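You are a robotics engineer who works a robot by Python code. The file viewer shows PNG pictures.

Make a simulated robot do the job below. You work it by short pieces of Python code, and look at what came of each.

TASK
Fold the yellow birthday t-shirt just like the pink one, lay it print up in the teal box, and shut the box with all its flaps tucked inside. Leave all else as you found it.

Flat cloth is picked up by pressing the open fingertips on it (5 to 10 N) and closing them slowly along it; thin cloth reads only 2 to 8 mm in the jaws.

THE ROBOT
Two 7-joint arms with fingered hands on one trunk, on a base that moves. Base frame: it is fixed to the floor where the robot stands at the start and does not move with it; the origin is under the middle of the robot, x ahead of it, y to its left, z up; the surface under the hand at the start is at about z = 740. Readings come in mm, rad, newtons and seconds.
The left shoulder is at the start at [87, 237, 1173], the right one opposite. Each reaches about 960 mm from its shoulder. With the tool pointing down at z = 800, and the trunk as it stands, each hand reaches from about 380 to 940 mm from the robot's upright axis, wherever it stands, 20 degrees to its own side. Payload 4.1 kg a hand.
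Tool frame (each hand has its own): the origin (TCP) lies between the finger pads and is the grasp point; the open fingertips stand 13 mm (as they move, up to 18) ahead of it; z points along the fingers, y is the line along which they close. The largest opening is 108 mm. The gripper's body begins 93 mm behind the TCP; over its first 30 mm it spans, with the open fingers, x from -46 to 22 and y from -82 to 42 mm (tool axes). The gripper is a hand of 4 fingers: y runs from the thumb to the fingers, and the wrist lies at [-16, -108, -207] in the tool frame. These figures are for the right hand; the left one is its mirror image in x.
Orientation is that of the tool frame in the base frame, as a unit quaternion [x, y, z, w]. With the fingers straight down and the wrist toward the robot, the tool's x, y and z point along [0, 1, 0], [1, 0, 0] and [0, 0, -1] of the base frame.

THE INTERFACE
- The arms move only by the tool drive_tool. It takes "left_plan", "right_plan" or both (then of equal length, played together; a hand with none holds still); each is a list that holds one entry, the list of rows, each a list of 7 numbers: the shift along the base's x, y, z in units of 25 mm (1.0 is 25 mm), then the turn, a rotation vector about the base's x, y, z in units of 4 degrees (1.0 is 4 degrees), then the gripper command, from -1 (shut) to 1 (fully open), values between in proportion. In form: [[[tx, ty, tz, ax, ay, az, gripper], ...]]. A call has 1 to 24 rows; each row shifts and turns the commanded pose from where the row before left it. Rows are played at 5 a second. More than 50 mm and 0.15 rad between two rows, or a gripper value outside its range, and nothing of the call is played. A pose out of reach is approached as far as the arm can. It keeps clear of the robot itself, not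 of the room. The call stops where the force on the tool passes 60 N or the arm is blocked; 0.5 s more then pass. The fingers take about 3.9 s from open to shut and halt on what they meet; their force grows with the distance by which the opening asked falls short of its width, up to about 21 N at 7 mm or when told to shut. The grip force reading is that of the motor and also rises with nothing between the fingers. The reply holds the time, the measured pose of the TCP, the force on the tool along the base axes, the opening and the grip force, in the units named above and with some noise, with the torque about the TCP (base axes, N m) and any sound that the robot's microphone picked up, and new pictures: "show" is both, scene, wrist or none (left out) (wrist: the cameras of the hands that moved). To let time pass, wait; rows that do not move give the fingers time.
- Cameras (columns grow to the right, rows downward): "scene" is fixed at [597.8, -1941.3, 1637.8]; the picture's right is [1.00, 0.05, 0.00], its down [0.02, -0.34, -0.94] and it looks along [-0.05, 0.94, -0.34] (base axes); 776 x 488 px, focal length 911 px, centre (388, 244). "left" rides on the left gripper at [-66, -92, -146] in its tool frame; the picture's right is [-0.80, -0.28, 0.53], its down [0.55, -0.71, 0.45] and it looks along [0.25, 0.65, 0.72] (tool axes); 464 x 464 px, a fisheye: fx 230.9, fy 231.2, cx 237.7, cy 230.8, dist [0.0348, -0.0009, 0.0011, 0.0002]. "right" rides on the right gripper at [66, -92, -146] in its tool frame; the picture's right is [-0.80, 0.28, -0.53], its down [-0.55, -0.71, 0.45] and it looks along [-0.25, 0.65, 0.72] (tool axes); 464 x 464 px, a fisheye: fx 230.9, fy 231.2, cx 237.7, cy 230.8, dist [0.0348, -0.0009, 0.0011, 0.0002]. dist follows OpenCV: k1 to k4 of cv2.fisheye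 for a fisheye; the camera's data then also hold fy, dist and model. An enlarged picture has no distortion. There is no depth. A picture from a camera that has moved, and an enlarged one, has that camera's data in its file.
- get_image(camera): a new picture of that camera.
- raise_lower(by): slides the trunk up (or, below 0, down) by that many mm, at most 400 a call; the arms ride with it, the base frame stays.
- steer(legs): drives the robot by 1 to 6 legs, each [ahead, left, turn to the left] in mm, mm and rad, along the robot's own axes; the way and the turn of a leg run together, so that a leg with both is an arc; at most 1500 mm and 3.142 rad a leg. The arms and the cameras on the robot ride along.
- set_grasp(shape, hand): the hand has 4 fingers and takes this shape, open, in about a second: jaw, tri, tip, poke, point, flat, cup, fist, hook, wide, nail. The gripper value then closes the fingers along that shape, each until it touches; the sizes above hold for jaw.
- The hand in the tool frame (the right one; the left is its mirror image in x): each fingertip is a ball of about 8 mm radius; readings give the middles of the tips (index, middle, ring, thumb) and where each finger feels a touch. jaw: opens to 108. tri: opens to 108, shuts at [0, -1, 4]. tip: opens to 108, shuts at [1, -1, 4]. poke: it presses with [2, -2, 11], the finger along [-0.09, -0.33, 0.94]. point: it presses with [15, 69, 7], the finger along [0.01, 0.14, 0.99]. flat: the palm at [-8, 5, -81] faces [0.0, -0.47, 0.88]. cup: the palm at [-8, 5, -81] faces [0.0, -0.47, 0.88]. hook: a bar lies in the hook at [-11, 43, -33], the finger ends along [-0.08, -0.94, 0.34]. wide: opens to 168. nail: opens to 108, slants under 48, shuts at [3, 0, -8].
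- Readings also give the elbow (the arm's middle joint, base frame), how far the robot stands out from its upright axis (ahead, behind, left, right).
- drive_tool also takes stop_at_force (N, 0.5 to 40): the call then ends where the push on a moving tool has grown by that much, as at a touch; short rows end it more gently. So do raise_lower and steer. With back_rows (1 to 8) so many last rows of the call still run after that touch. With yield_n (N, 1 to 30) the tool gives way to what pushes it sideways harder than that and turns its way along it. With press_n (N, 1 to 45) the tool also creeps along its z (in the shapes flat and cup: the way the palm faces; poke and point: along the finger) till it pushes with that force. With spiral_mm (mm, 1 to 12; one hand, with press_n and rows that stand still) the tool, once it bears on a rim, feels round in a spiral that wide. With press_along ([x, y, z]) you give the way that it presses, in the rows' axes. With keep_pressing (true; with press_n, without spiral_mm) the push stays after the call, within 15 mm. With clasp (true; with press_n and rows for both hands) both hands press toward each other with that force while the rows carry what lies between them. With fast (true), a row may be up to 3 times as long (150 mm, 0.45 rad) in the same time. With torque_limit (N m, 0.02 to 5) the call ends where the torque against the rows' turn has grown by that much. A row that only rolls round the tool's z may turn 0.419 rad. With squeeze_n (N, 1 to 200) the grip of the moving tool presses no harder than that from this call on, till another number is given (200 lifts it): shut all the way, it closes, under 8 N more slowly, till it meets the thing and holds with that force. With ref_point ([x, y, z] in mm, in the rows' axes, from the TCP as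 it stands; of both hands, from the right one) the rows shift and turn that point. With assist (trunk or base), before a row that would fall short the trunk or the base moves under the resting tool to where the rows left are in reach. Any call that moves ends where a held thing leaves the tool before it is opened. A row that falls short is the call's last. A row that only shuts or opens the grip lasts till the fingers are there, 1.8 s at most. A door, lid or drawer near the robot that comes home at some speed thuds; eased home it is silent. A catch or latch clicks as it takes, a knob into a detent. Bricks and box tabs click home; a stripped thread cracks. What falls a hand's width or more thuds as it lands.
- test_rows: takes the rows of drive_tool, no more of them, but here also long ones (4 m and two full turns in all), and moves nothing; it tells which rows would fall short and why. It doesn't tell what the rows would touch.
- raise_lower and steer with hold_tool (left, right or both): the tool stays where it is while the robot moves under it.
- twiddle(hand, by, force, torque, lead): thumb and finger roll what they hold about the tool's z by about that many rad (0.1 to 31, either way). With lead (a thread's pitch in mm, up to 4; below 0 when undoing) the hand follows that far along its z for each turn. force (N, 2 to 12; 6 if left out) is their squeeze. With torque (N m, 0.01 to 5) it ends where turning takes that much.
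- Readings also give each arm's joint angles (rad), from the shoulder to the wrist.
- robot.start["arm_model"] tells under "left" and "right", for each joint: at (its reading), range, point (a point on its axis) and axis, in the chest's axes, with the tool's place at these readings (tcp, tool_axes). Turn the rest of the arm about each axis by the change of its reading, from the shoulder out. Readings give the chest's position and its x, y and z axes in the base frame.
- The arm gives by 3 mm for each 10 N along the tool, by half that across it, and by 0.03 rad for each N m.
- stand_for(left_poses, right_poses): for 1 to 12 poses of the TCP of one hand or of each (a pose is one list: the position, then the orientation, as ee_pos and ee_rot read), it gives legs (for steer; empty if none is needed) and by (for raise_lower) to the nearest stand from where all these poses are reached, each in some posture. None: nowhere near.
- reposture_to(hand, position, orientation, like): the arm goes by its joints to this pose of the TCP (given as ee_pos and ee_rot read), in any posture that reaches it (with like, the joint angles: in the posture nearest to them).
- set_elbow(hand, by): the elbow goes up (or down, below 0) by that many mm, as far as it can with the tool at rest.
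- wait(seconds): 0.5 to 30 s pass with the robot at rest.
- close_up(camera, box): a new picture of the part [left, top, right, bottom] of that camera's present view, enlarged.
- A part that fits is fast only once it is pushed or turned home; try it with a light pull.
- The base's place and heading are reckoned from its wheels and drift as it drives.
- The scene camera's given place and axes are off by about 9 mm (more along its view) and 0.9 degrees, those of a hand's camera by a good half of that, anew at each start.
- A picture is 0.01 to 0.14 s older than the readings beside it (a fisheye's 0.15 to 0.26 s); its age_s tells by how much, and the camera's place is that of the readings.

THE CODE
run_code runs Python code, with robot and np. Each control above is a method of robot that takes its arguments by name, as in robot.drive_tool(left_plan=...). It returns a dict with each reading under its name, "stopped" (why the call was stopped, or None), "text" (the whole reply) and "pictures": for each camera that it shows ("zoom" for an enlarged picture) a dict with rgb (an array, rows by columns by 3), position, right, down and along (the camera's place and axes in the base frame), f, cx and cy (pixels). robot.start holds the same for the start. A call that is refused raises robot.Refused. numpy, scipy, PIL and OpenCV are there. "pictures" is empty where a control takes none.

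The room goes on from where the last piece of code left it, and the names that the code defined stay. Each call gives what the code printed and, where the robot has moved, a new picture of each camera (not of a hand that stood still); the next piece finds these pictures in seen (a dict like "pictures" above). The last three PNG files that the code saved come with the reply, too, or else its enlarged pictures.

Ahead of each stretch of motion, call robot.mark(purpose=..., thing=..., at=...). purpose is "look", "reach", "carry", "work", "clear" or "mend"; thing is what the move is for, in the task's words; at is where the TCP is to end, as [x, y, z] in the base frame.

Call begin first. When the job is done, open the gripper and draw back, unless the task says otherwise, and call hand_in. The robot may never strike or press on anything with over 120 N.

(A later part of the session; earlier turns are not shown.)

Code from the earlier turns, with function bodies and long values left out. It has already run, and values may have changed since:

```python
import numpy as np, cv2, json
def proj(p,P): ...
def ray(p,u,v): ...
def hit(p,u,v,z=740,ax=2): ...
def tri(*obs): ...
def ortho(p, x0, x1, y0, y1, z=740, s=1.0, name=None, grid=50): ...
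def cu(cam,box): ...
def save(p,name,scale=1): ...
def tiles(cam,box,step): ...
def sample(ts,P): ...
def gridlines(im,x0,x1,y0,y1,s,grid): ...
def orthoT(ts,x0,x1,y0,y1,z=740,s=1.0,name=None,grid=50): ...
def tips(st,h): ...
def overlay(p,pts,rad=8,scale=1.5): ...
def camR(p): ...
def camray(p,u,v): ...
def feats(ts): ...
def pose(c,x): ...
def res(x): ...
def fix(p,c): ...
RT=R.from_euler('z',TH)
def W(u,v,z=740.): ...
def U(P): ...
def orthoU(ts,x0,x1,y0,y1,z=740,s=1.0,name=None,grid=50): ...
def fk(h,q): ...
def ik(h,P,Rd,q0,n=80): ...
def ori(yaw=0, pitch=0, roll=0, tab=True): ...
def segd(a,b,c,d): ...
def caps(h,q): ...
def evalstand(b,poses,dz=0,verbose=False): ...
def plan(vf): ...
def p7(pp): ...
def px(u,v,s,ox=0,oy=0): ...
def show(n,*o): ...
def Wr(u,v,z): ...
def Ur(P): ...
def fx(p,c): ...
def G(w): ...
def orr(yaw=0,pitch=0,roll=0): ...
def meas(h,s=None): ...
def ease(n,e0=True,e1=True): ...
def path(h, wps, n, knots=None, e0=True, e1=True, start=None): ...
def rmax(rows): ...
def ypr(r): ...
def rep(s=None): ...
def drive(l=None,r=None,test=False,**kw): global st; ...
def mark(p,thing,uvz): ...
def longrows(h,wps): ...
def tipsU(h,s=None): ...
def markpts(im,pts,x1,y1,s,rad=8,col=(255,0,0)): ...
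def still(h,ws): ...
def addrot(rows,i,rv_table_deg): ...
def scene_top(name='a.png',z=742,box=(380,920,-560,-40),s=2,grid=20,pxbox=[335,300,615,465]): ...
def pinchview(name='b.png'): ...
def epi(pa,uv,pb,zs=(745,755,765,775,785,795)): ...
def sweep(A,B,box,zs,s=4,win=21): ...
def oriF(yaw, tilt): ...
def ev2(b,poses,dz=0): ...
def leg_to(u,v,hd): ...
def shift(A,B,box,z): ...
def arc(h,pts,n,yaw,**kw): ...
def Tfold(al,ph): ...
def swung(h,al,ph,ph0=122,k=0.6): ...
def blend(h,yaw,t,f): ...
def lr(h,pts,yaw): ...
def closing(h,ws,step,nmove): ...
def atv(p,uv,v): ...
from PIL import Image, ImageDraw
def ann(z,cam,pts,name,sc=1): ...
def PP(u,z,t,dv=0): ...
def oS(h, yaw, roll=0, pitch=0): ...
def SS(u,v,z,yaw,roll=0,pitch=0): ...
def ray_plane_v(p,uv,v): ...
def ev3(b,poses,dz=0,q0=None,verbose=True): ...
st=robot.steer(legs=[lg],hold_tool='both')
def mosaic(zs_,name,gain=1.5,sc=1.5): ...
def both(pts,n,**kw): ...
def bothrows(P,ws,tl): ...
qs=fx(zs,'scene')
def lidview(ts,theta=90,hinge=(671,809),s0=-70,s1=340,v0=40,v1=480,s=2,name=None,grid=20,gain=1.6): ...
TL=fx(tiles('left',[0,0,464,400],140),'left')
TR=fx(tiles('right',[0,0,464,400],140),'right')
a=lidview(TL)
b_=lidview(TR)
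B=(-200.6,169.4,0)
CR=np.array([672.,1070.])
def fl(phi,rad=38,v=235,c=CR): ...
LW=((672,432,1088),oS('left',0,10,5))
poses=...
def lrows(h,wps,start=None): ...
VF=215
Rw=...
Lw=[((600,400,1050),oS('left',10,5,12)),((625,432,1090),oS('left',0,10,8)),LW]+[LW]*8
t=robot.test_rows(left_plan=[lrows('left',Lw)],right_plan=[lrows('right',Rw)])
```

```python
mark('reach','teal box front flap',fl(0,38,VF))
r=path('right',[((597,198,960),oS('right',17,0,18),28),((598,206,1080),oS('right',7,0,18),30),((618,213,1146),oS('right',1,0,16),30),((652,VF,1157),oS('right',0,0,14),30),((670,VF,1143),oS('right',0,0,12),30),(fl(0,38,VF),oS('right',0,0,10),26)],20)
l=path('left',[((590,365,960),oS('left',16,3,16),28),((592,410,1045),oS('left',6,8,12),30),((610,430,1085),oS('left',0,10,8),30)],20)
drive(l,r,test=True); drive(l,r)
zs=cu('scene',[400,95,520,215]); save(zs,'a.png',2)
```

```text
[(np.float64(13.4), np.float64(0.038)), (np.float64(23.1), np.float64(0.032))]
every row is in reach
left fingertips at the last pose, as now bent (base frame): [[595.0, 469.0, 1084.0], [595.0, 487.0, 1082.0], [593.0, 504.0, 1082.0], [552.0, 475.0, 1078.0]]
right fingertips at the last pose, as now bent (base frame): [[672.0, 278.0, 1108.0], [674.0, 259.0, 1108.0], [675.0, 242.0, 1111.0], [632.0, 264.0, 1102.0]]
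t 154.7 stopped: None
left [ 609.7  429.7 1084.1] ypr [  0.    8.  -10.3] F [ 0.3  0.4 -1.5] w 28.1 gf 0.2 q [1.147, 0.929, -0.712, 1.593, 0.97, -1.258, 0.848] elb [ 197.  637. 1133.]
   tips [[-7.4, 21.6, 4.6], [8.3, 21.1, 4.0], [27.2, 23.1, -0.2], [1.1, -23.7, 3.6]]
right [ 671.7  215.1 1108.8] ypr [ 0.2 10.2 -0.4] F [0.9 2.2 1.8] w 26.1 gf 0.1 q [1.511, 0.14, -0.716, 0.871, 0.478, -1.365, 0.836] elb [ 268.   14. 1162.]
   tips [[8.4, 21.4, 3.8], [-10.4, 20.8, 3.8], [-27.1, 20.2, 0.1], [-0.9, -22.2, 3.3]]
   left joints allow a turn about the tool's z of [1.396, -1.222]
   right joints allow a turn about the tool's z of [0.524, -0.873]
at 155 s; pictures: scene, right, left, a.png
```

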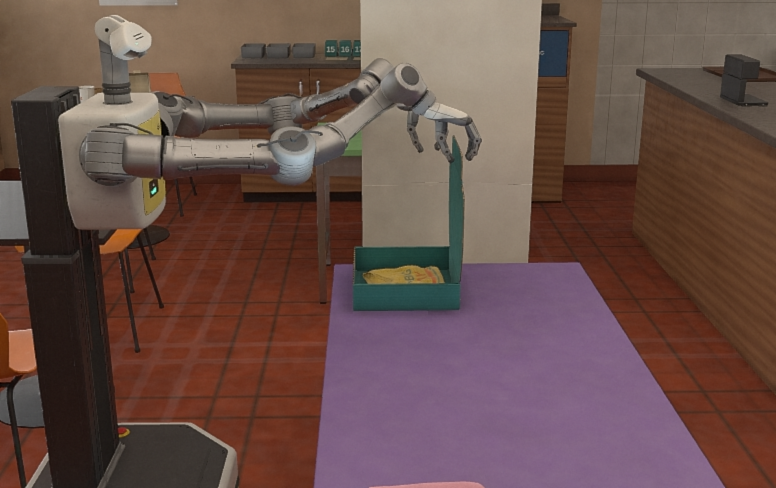

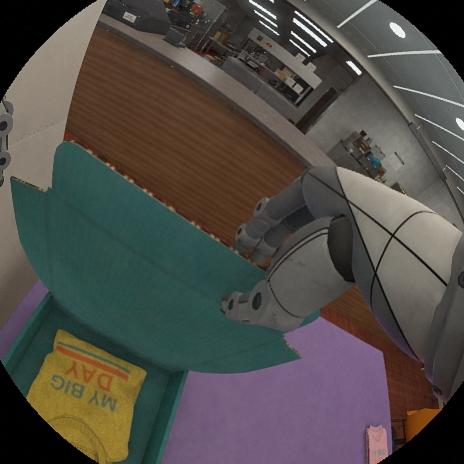

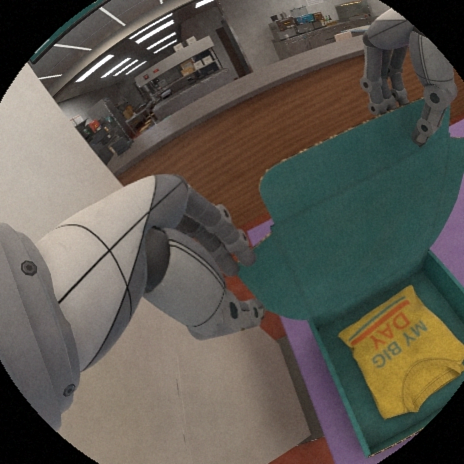

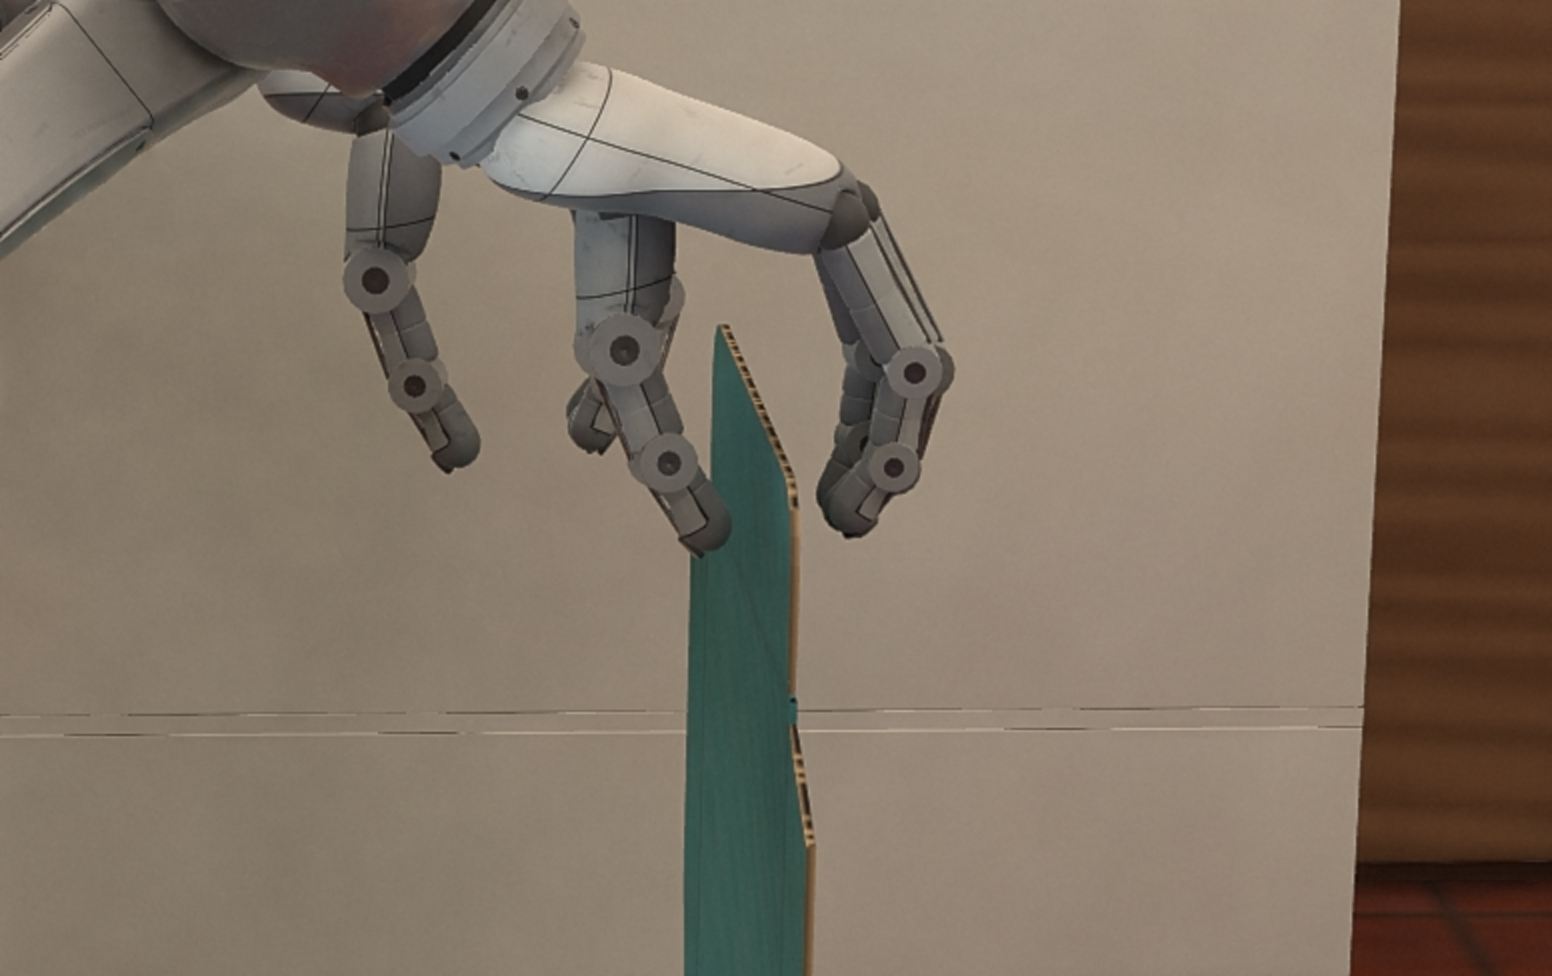

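```python
TR=fx(tiles('right',[0,120,330,464],120),'right'); TL=fx(tiles('left',[220,80,464,464],120),'left')
a=lidview(TL,s0=-20); b_=lidview(TR,s0=-20); Image.fromarray(np.hstack([a,b_])).save('a.png')
oL=orthoU(TL,390,690,100,420,z=762,s=2.5,grid=20); oR=orthoU(TR,390,690,100,420,z=762,s=2.5,grid=20); Image.fromarray(np.clip(np.hstack([oL,oR])*1.3,0,255).astype(np.uint8)).save('b.png')
```

```text
at 155 s; pictures: a.png, b.png
```

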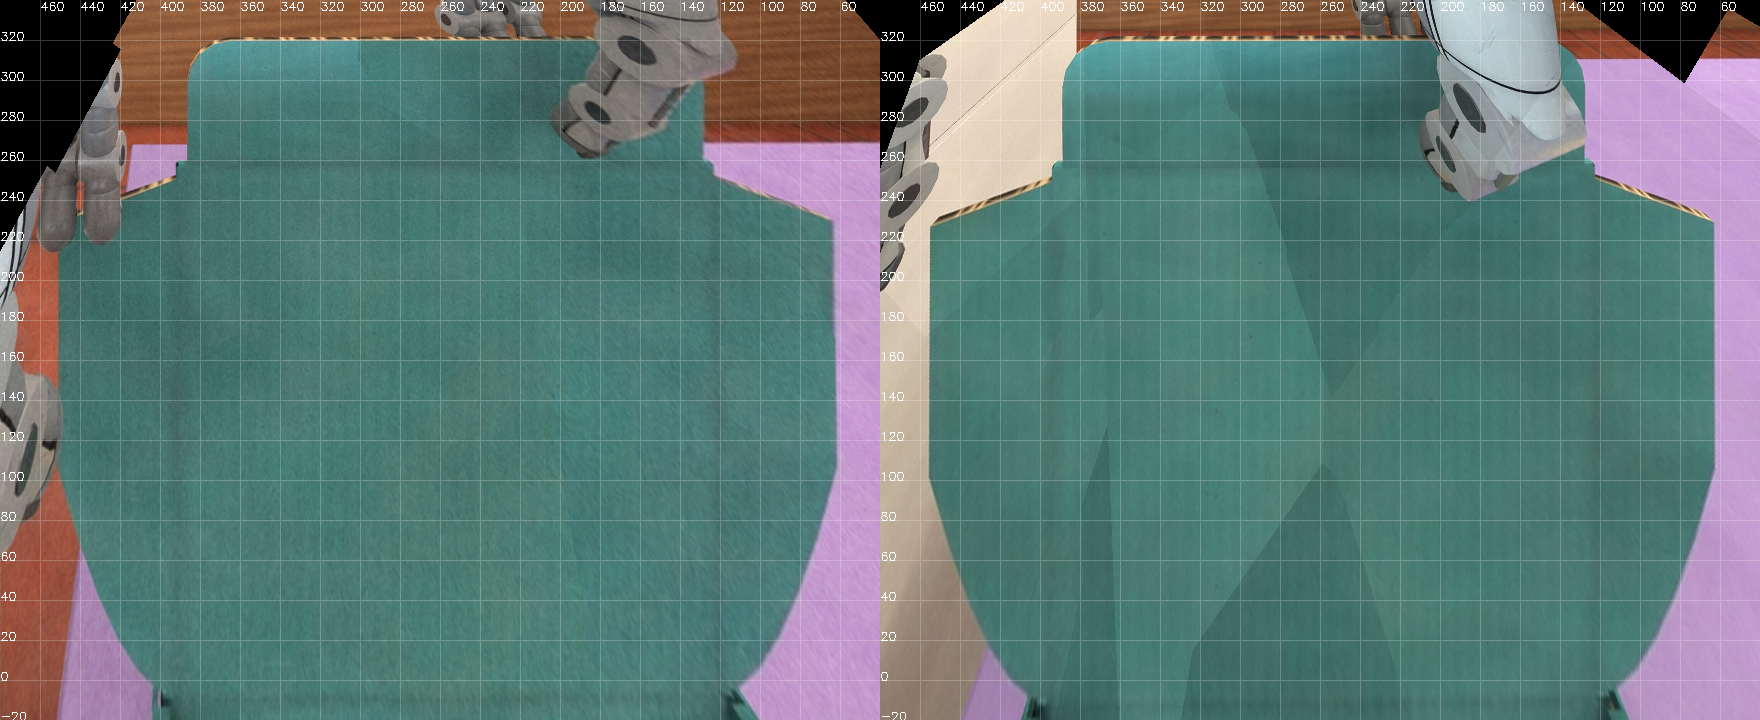

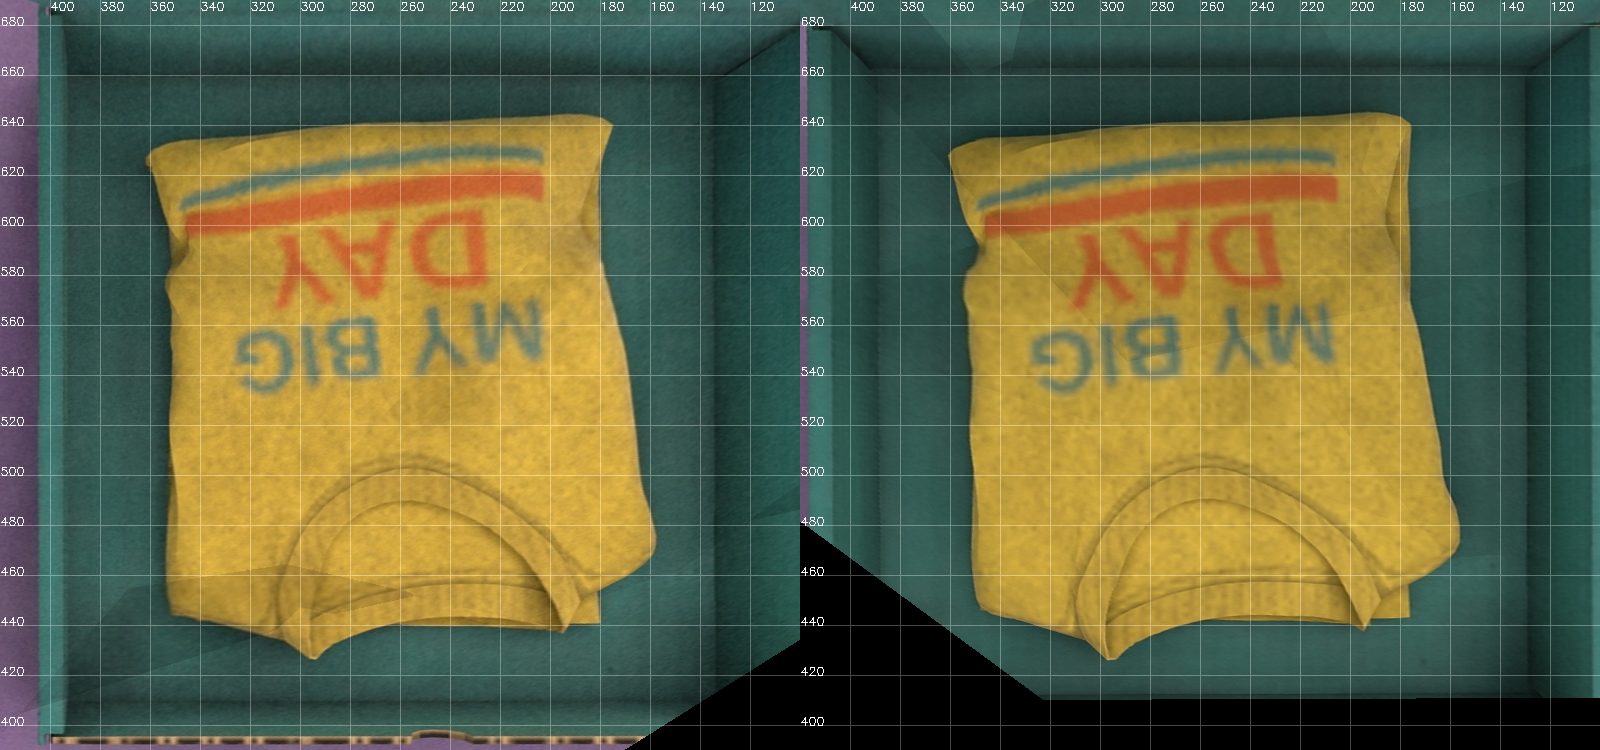

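```python
CR[:]=[671,1069]
def prow(h,poses,start=None):
    p,r_=start or meas(h);rows=[]
    for q,Q,w in poses:
        P=Wr(*q); rows.append([float(a) for a in np.r_[(P-p)/25,np.degrees((Q*r_.inv()).as_rotvec())/4,G(w) if w is not None else -1]]);p,r_=P,Q
    return rows
mark('work','teal box front flap',fl(100,39,VF))
seq=[(fl(0,39.5,VF),oS('right',0,0,10),18),(fl(1,39.5,VF),oS('right',0,0,10),11),(fl(3,39.5,VF),oS('right',0,0,10),5),(fl(6,39.5,VF),oS('right',0,0,10),None),(fl(9,39.5,VF),oS('right',0,0,11),None)]
seq+=[(fl(p_-2,39.5,VF),oS('right',0,0,p_),None) for p_ in (14,18,23,29,35,41,47,52,56,58)]
r=prow('right',seq); drive(None,r,test=True); drive(None,r)
zs=cu('scene',[370,110,530,320]); save(zs,'a.png',2)
```

```text
[(np.float64(4.1), np.float64(0.105))]
every row is in reach
right fingertips at the last pose, as now bent (base frame): [[632.0, 274.0, 1107.0], [634.0, 255.0, 1106.0], [632.0, 238.0, 1109.0], [609.0, 263.0, 1071.0]]
t 158.6 stopped: None
left [ 609.1  429.4 1085.2] ypr [  0.    8.  -10.3] F [ 1.1  0.8 -1.8] w 28.1 gf 0.1 q [1.148, 0.927, -0.714, 1.585, 0.972, -1.255, 0.843] elb [ 198.  636. 1133.]
   tips [[-7.4, 21.6, 4.6], [8.3, 21.1, 4.0], [27.2, 23.1, -0.2], [1.1, -23.7, 3.6]]
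right [ 634.   214.4 1097.9] ypr [ 0.5 58.1 -0.3] F [-3.2  0.7 18.2] w 0.9 gf 20.7 q [1.091, 0.267, -0.942, 1.368, -0.543, -1.112, 1.419] elb [ 237.  -78. 1012.]
   tips [[8.8, 7.5, 4.4], [-8.3, 8.5, 4.2], [-27.6, 8.7, 1.6], [1.5, -5.9, 2.6]]
   right_touch [[9.0, 2.8, 1.9], [-8.5, 2.8, 2.4], [-28.0, 4.3, -1.0], [2.0, -1.7, 4.4]]
   right joints allow a turn about the tool's z of [1.571, -2.094]
at 159 s; pictures: scene, right, a.png
```

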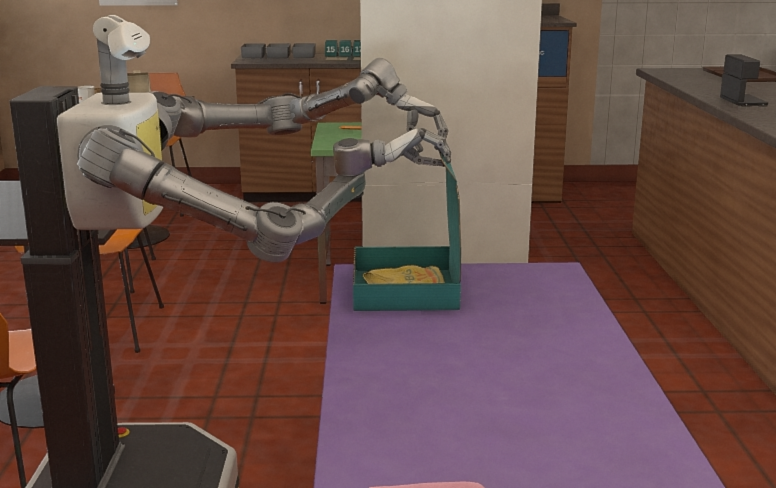

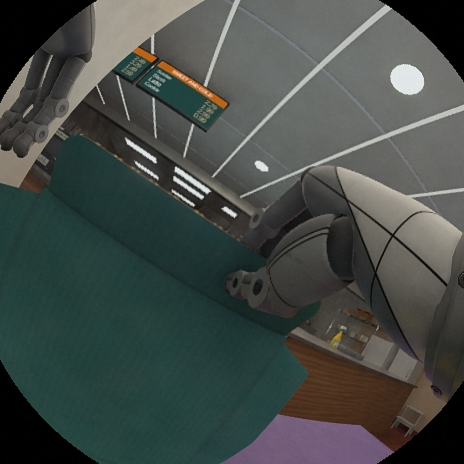

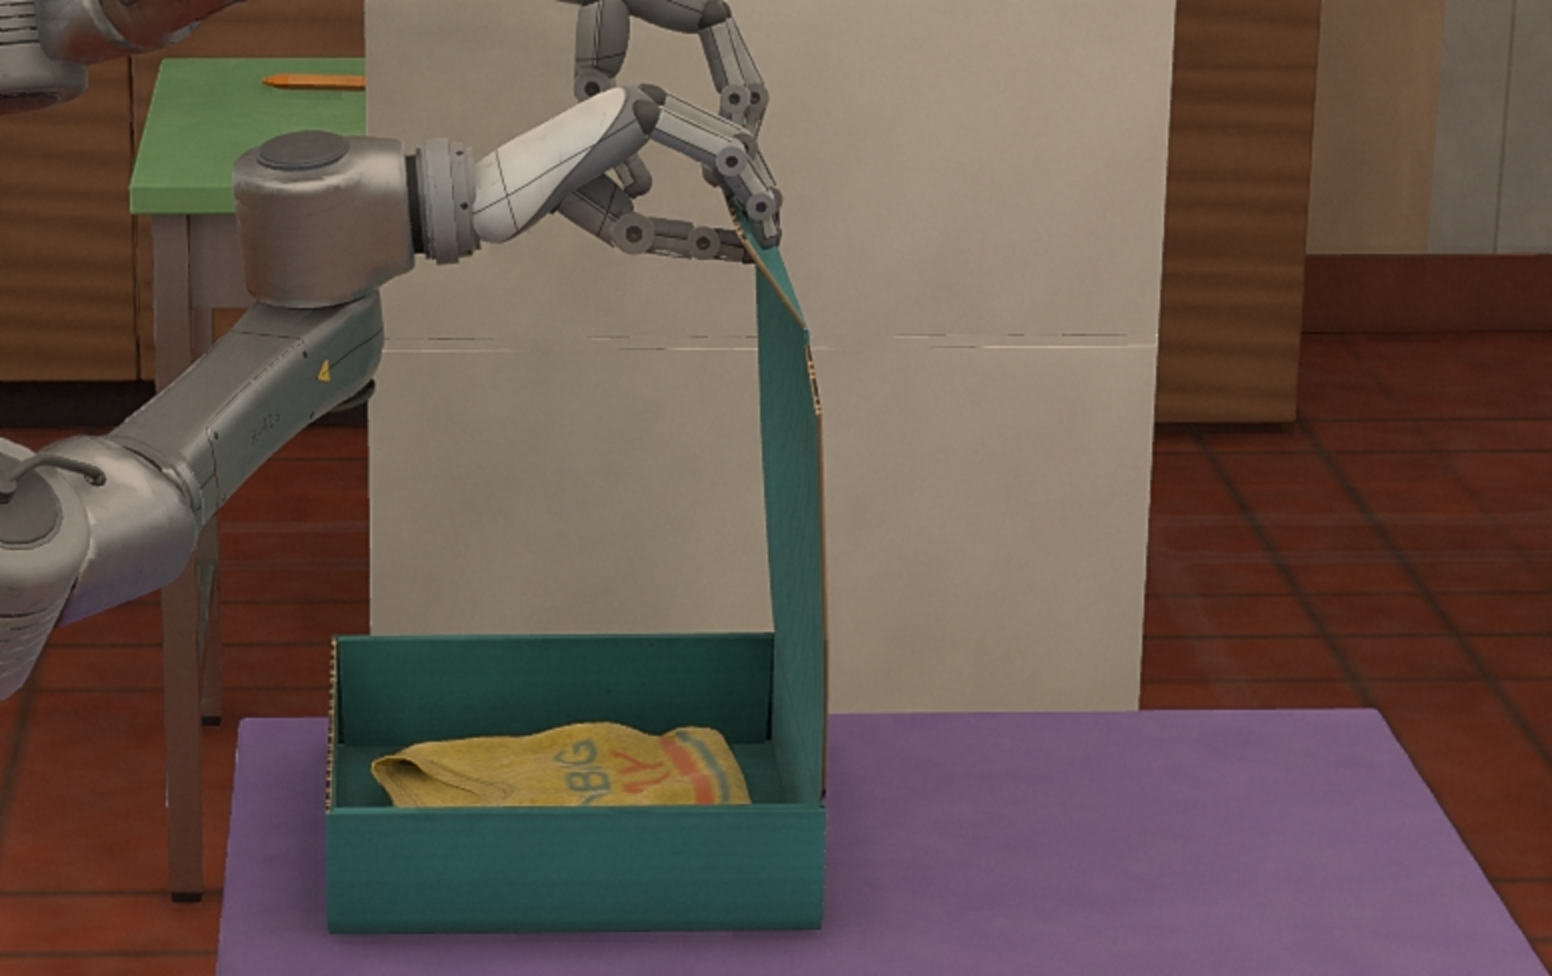

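```python
zs=cu('scene',[425,135,485,195]); qs=fx(zs,'scene'); save(qs,'a.png',2)
print(st['text'])
```

```text
t: 158.6
left_ee_pos: [573.1, 476.2, 1085.2]
left_ee_rot: [0.68, 0.725, -0.01, 0.113]
left_wrist_force: [1.0, 0.9, -1.8]
left_wrist_torque: [-0.24, 0.07, -0.1]
left_width: 28.1
left_grip_force: 0.1
left_shape: jaw
left_fingertips: [[-7.4, 21.6, 4.6], [8.3, 21.1, 4.0], [27.2, 23.1, -0.2], [1.1, -23.7, 3.6]]
left_joint angles: [1.148, 0.927, -0.714, 1.585, 0.972, -1.255, 0.843]
left_elbow: [147.0, 651.0, 1133.0]
right_ee_pos: [614.3, 263.8, 1097.9]
right_ee_rot: [0.592, 0.643, 0.356, 0.33]
right_wrist_force: [-3.2, 0.5, 18.2]
right_wrist_torque: [-0.43, 0.54, -0.44]
right_width: 0.9
right_grip_force: 20.7
right_shape: jaw
right_fingertips: [[8.8, 7.5, 4.4], [-8.3, 8.5, 4.2], [-27.6, 8.7, 1.6], [1.5, -5.9, 2.6]]
right_touch: [[9.0, 2.8, 1.9], [-8.5, 2.8, 2.4], [-28.0, 4.3, -1.0], [2.0, -1.7, 4.4]]
right_joint angles: [1.091, 0.267, -0.942, 1.368, -0.543, -1.112, 1.419]
right_elbow: [241.0, -58.0, 1012.0]
right joints allow a turn about the tool's z of: [1.571, -2.094]
trunk travel left (down, up): [-671.0, 269.0]
robot x, y, heading: [-212.4, 157.6, 0.072]
stands out: [860.0, 290.0, 550.0, 320.0]
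chest position: [-208.7, 158.2, 1164.5]
chest axes: [[0.9974, 0.0723, -0.0028], [-0.0723, 0.9974, -0.0008], [0.0028, 0.001, 1.0]]
at 159 s; pictures: a.png
```

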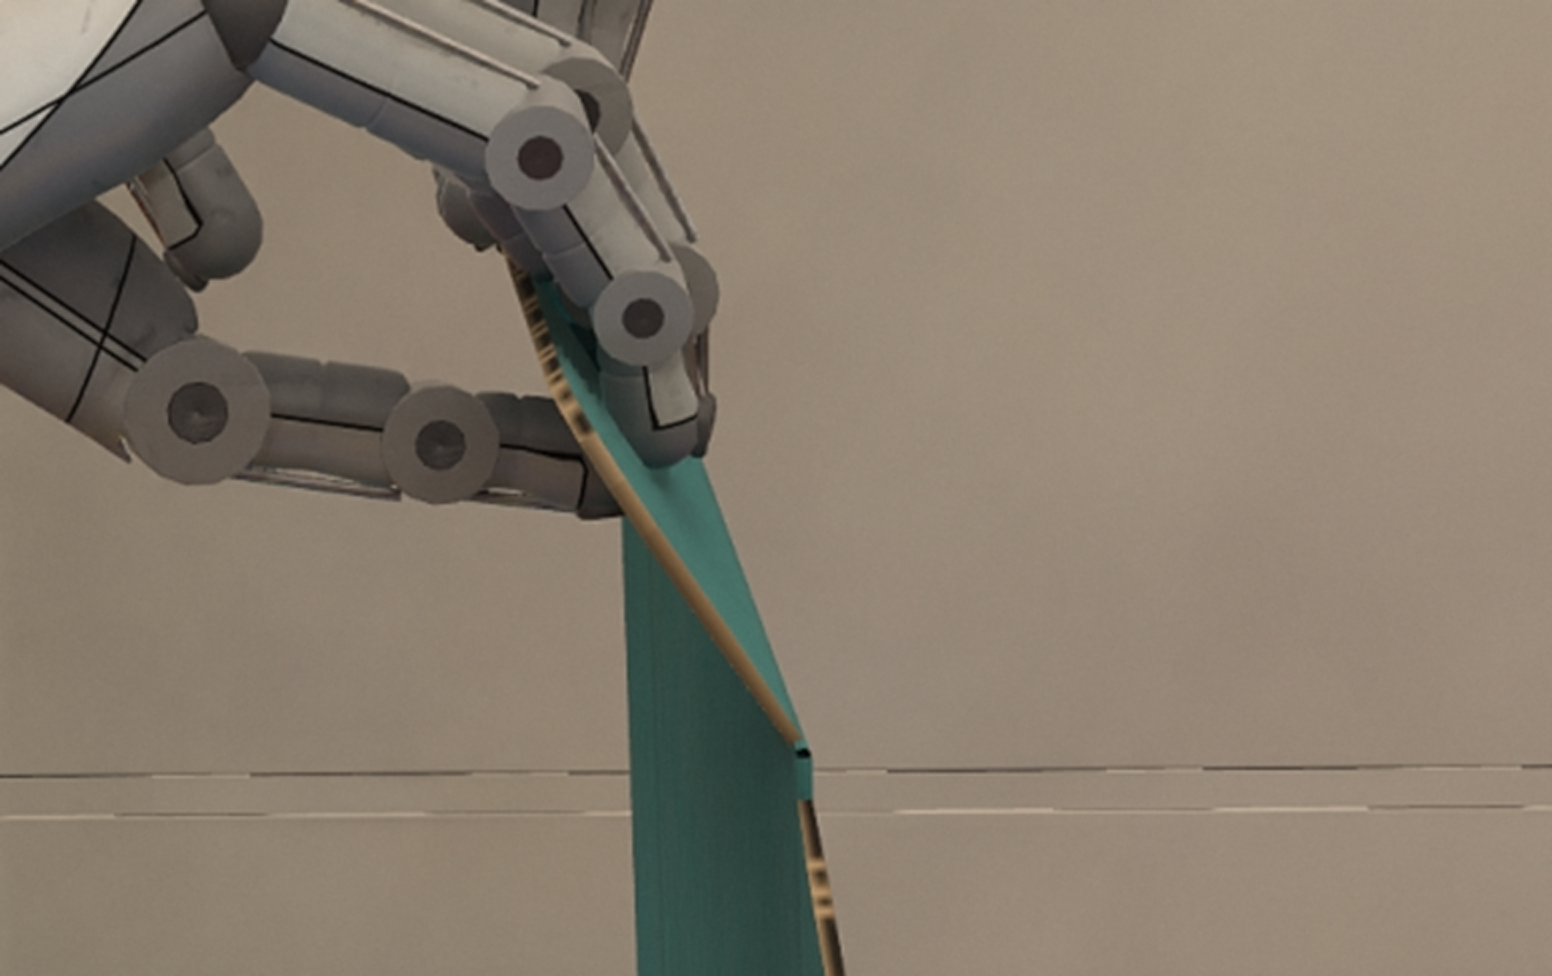

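```python
a=ray_plane_v(qs,px(797,742,2),130); b_=ray_plane_v(qs,px(600,455,2),130); print(a,b_,np.degrees(np.arctan2(a[0]-b_[0],b_[2]-a[2])),np.linalg.norm(a-b_))
print(tipsU('right'))
print('ring tip in scene',ray_plane_v(qs,px(660,425,2),187))
```

```text
[ 658.557  130.    1069.132] [ 628.627  130.    1112.773] 34.44286612464097 52.91829049613577
[[ 641.658  223.287 1101.916]
 [ 642.098  206.192 1102.92 ]
 [ 640.09   186.886 1104.519]
 [ 633.083  215.916 1091.513]]
ring tip in scene [ 642.554  187.    1103.241]
at 159 s; pictures: none, as the robot has not moved
```

```python
def flp(phi,tilt,c=(662,1069),rad=34,v=VF):
    a=np.radians(phi); t=np.radians(tilt)
    return ((c[0]-rad*np.sin(a)-3.5*np.sin(t)-.9*np.cos(t),v,c[1]+rad*np.cos(a)+3.5*np.cos(t)-.9*np.sin(t)),oS('right',0,0,tilt),None)
seq=[flp(p_,t_,(c_,1069)) for p_,t_,c_ in [(38,61,657.5),(43,65,658),(50,70,659),(57,75,660),(64,80,661),(71,85,662),(78,89,663),(85,93,664),(91,96,665),(95,98,665)]]
print([np.round(s[0]) for s in seq])
r=prow('right',seq); drive(None,r,test=True); drive(None,r)
print(st['right_wrist_torque'])
zs=cu('scene',[370,110,530,320]); save(zs,'b.png',2)
zs=cu('scene',[425,140,485,200]); qs=fx(zs,'scene'); save(qs,'a.png',2)
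```

```text
[array([ 633.,  215., 1097.]), array([ 631.,  215., 1095.]), array([ 629.,  215., 1091.]), array([ 628.,  215., 1088.]), array([ 627.,  215., 1084.]), array([ 626.,  215., 1079.]), array([ 626.,  215., 1075.]), array([ 627.,  215., 1071.]), array([ 628.,  215., 1067.]), array([ 628.,  215., 1065.])]
[(np.float64(4.4), np.float64(0.087))]
every row is in reach
right fingertips at the last pose, as now bent (base frame): [[614.0, 274.0, 1065.0], [616.0, 256.0, 1066.0], [614.0, 236.0, 1067.0], [615.0, 267.0, 1052.0]]
t 161.2 stopped: None
left [ 609.1  429.4 1085.2] ypr [  0.    8.  -10.3] F [ 1.   0.5 -2.3] w 28.1 gf 0.0 q [1.148, 0.929, -0.712, 1.588, 0.972, -1.258, 0.845] elb [ 197.  636. 1133.]
   tips [[-7.4, 21.6, 4.6], [8.3, 21.1, 4.0], [27.2, 23.1, -0.2], [1.1, -23.7, 3.6]]
right [ 629.8  215.2 1060.5] ypr [ 179.3   81.8 -178.8] F [-4.2  2.1 13.3] w 0.9 gf 20.8 q [1.082, 0.206, -1.194, 0.817, -1.452, -1.281, 2.349] elb [230. -53. 996.]
   tips [[1.4, 6.3, 4.0], [-10.2, 6.9, 3.4], [-27.9, 7.6, 0.1], [0.2, -6.9, 2.1]]
   right_touch [[0.2, 1.6, 3.7], [-8.6, 3.0, 4.1], [-28.4, 1.2, -0.3], [0.5, -2.3, 1.5]]
   right joints allow a turn about the tool's z of [0.873, -3.142]
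[0.12, 0.64, -0.52]
at 161 s; pictures: scene, right, b.png, a.png
```

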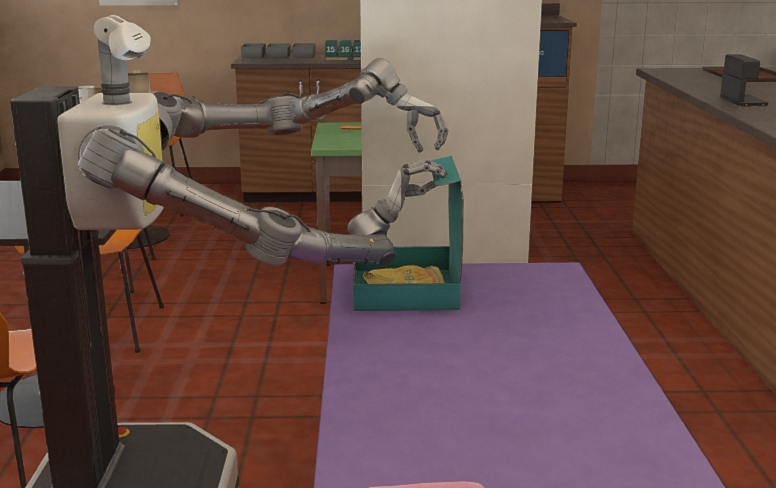

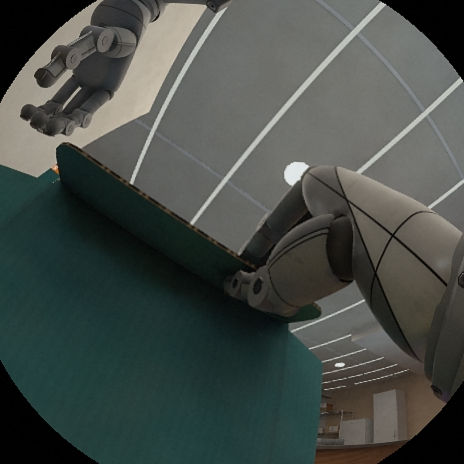

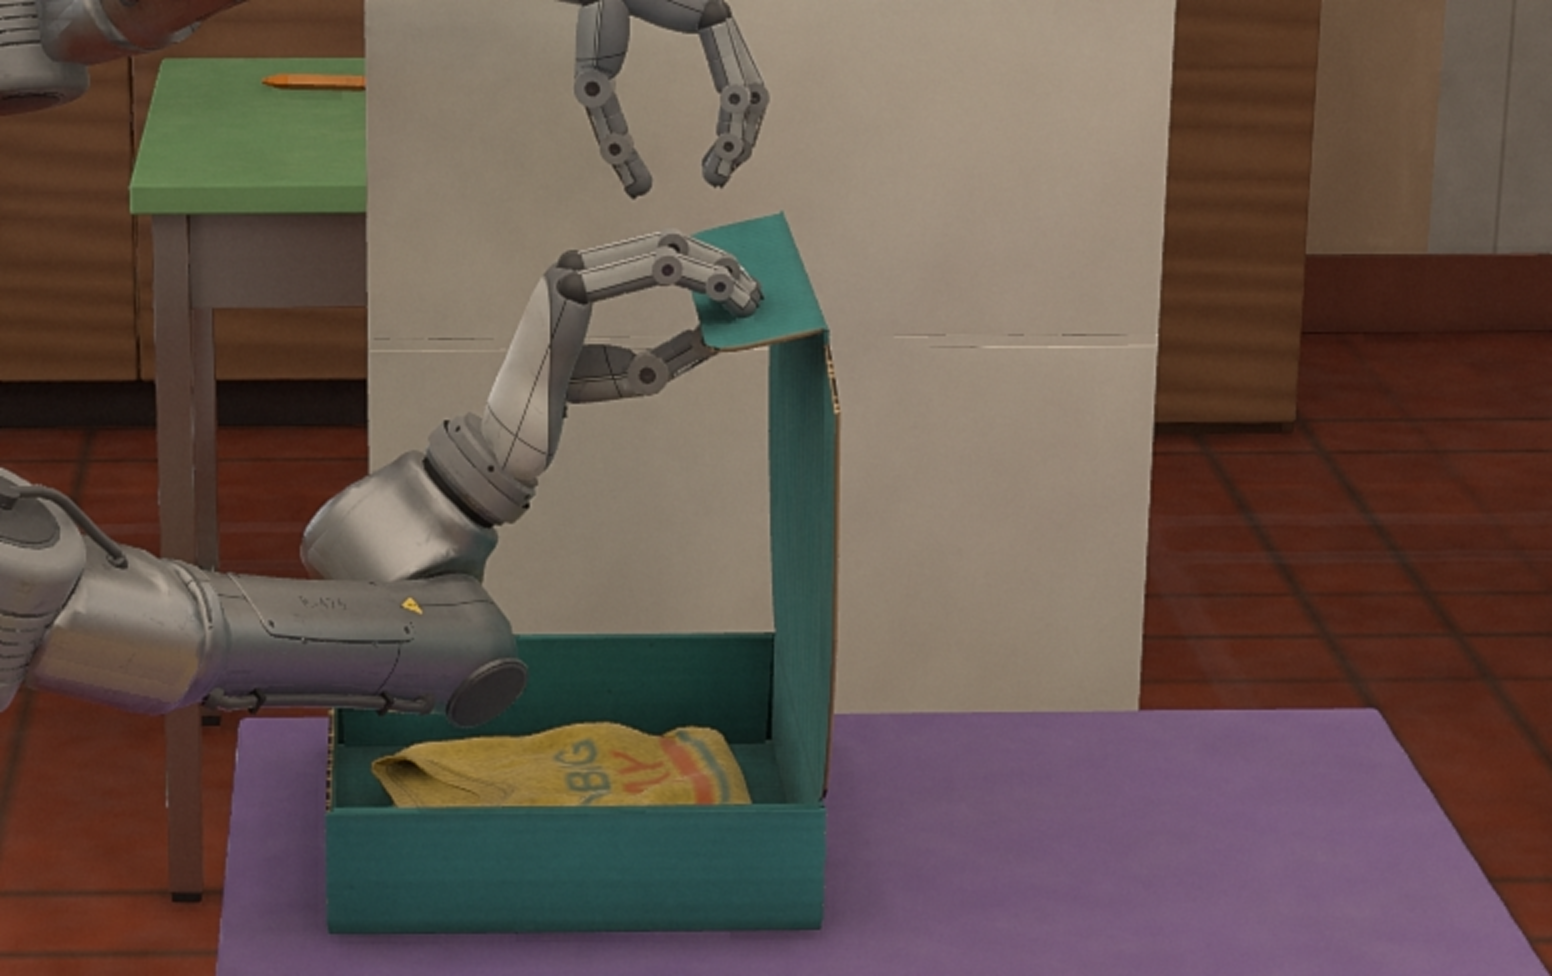

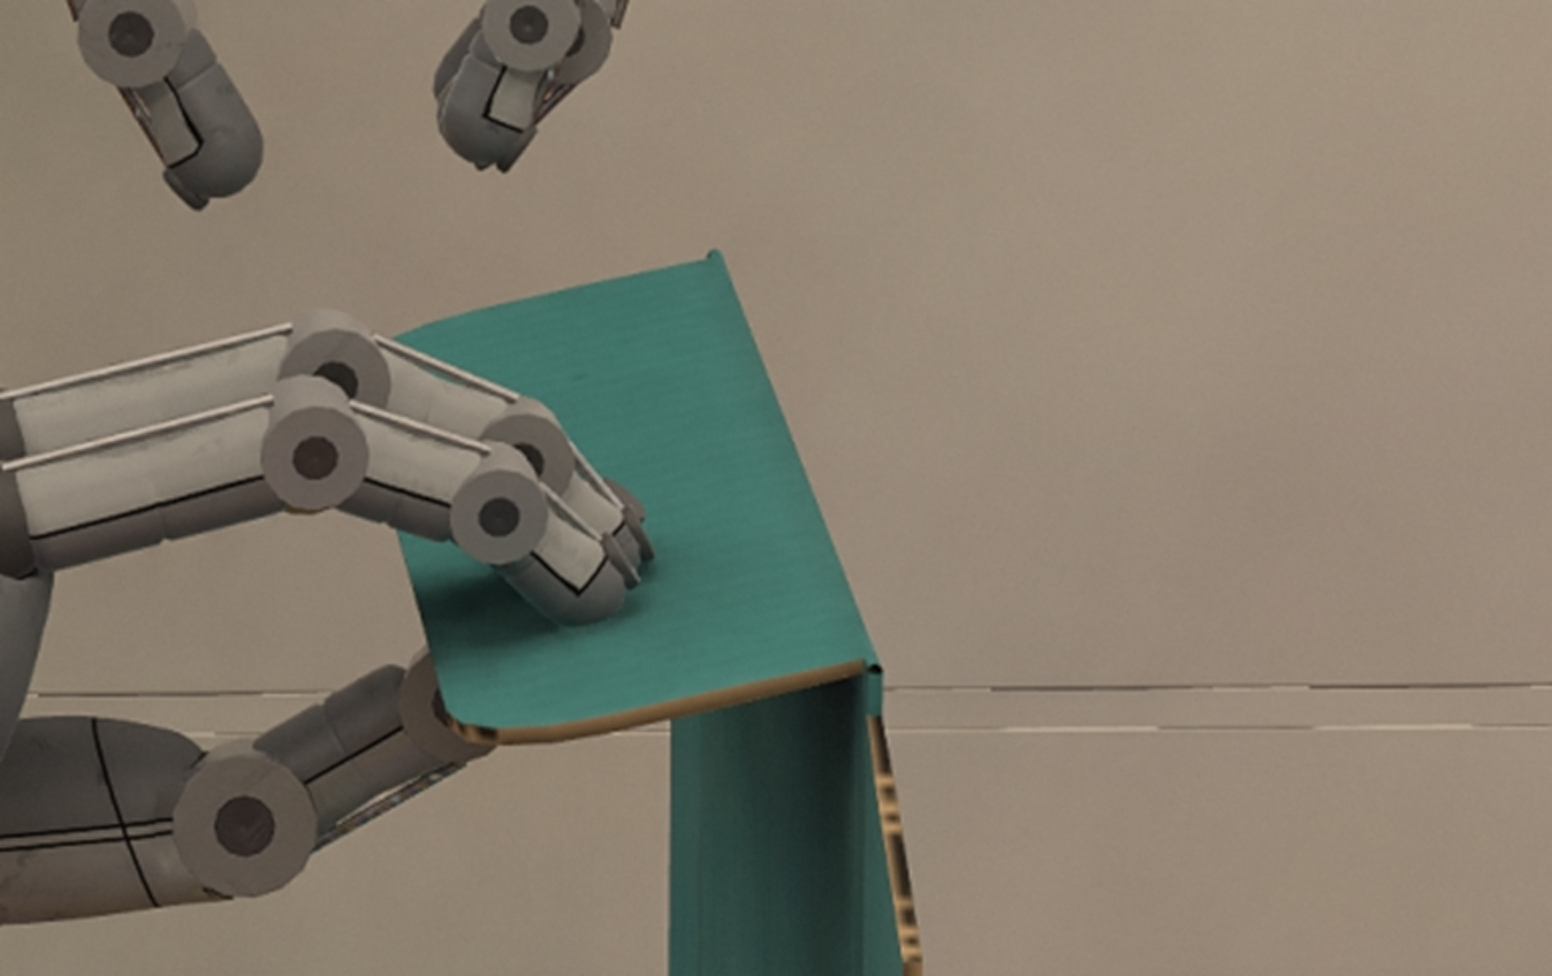

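```python
a=ray_plane_v(qs,px(868,667,2),130); b_=ray_plane_v(qs,px(600,725,2),130); print(a,b_,np.degrees(np.arctan2(a[0]-b_[0],b_[2]-a[2])),np.linalg.norm(a-b_))
print(tipsU('right'))
q=np.array(st['right_joint angles']); P,Rm,pts,ax=fk('right',q)
C=np.array(st['chest position']); A=np.array(st['chest axes'])
for i in range(7): print(i,np.round(Ur(C+pts[i]@A)),np.round(RT.inv().apply(ax[i]@A),2))
zs=cu('scene',[370,110,530,320]); q2=fx(zs,'scene')
for v in (110,130,150,170): print(v,np.round(ray_plane_v(q2,px(487,691,2),v)),np.round(ray_plane_v(q2,px(475,726,2),v)))
```

```text
[ 669.076  130.    1068.107] [ 629.633  130.    1059.563] 102.2222392161069 40.35783089401124
[[ 632.891  216.605 1067.302]
 [ 632.315  205.001 1067.846]
 [ 629.106  187.273 1068.123]
 [ 632.904  215.364 1053.97 ]]
0 [-128.    7. 1164.] [-0.   -0.95  0.3 ]
1 [-109.  -64. 1175.] [-0.47 -0.26 -0.84]
2 [  -9.  -70. 1121.] [ 0.88 -0.05 -0.47]
3 [230. -52. 996.] [ 0.47 -0.11  0.88]
4 [319.  -2. 955.] [ 0.67  0.69 -0.27]
5 [437. 198. 927.] [-0.51  0.7   0.5 ]
6 [476. 198. 966.] [0.7  0.01 0.71]
110 [493. 110. 879.] [487. 110. 860.]
130 [494. 130. 872.] [487. 130. 852.]
150 [494. 150. 865.] [488. 150. 845.]
170 [495. 170. 857.] [488. 170. 837.]
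at 161 s; pictures: 651_zoom.png
```

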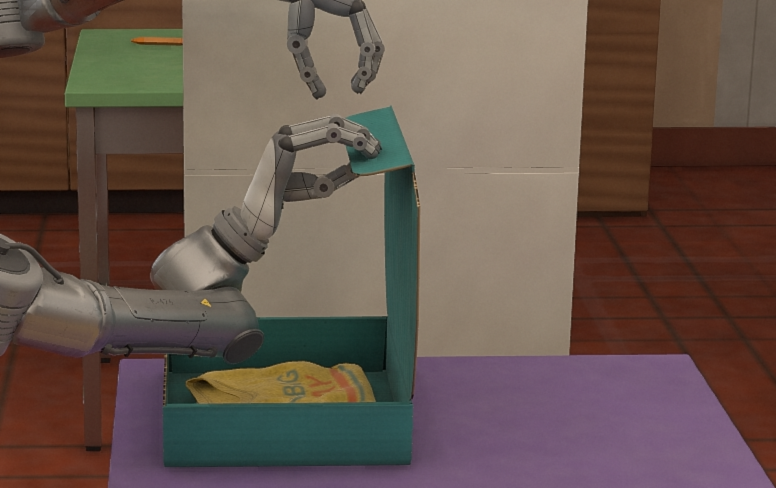

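```python
seq=[flp(p_,98,(667.5,1069),36.5) for p_ in (107,113,119,125,129,131)]
print([np.round(s[0]) for s in seq])
r=prow('right',seq); drive(None,r,test=True); drive(None,r)
zs=cu('scene',[425,145,485,205]); qs=fx(zs,'scene'); save(qs,'a.png',2)
```

```text
[array([ 629.,  215., 1057.]), array([ 631.,  215., 1053.]), array([ 632.,  215., 1050.]), array([ 634.,  215., 1047.]), array([ 636.,  215., 1045.]), array([ 637.,  215., 1044.])]
[(np.float64(3.8), np.float64(0.01))]
every row is in reach
right fingertips at the last pose, as now bent (base frame): [[622.0, 267.0, 1048.0], [622.0, 255.0, 1048.0], [620.0, 237.0, 1048.0], [623.0, 266.0, 1035.0]]
t 162.9 stopped: None
left [ 608.5  429.1 1085.6] ypr [  0.    8.  -10.3] F [ 0.7  0.4 -2.1] w 28.1 gf 0.1 q [1.148, 0.927, -0.714, 1.585, 0.974, -1.257, 0.843] elb [ 198.  636. 1132.]
   tips [[-7.4, 21.6, 4.6], [8.3, 21.1, 4.0], [27.2, 23.1, -0.2], [1.1, -23.7, 3.6]]
right [ 636.6  213.6 1048.6] ypr [-175.7   81.2  175.2] F [-4.   0.4 22.2] w 0.6 gf 20.6 q [1.087, 0.161, -1.199, 0.707, -1.464, -1.306, 2.416] elb [227. -36. 994.]
   tips [[10.8, 8.6, 5.0], [-8.6, 10.2, 5.1], [-28.6, 9.4, -0.1], [1.3, -5.8, 2.3]]
   right_touch [[11.0, 5.3, 6.7], [-6.2, 5.9, 10.2], [-27.9, 3.8, 1.5], [2.2, -1.0, -1.0]]
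   right joints allow a turn about the tool's z of [0.873, -3.316]
at 163 s; pictures: scene, right, a.png
```

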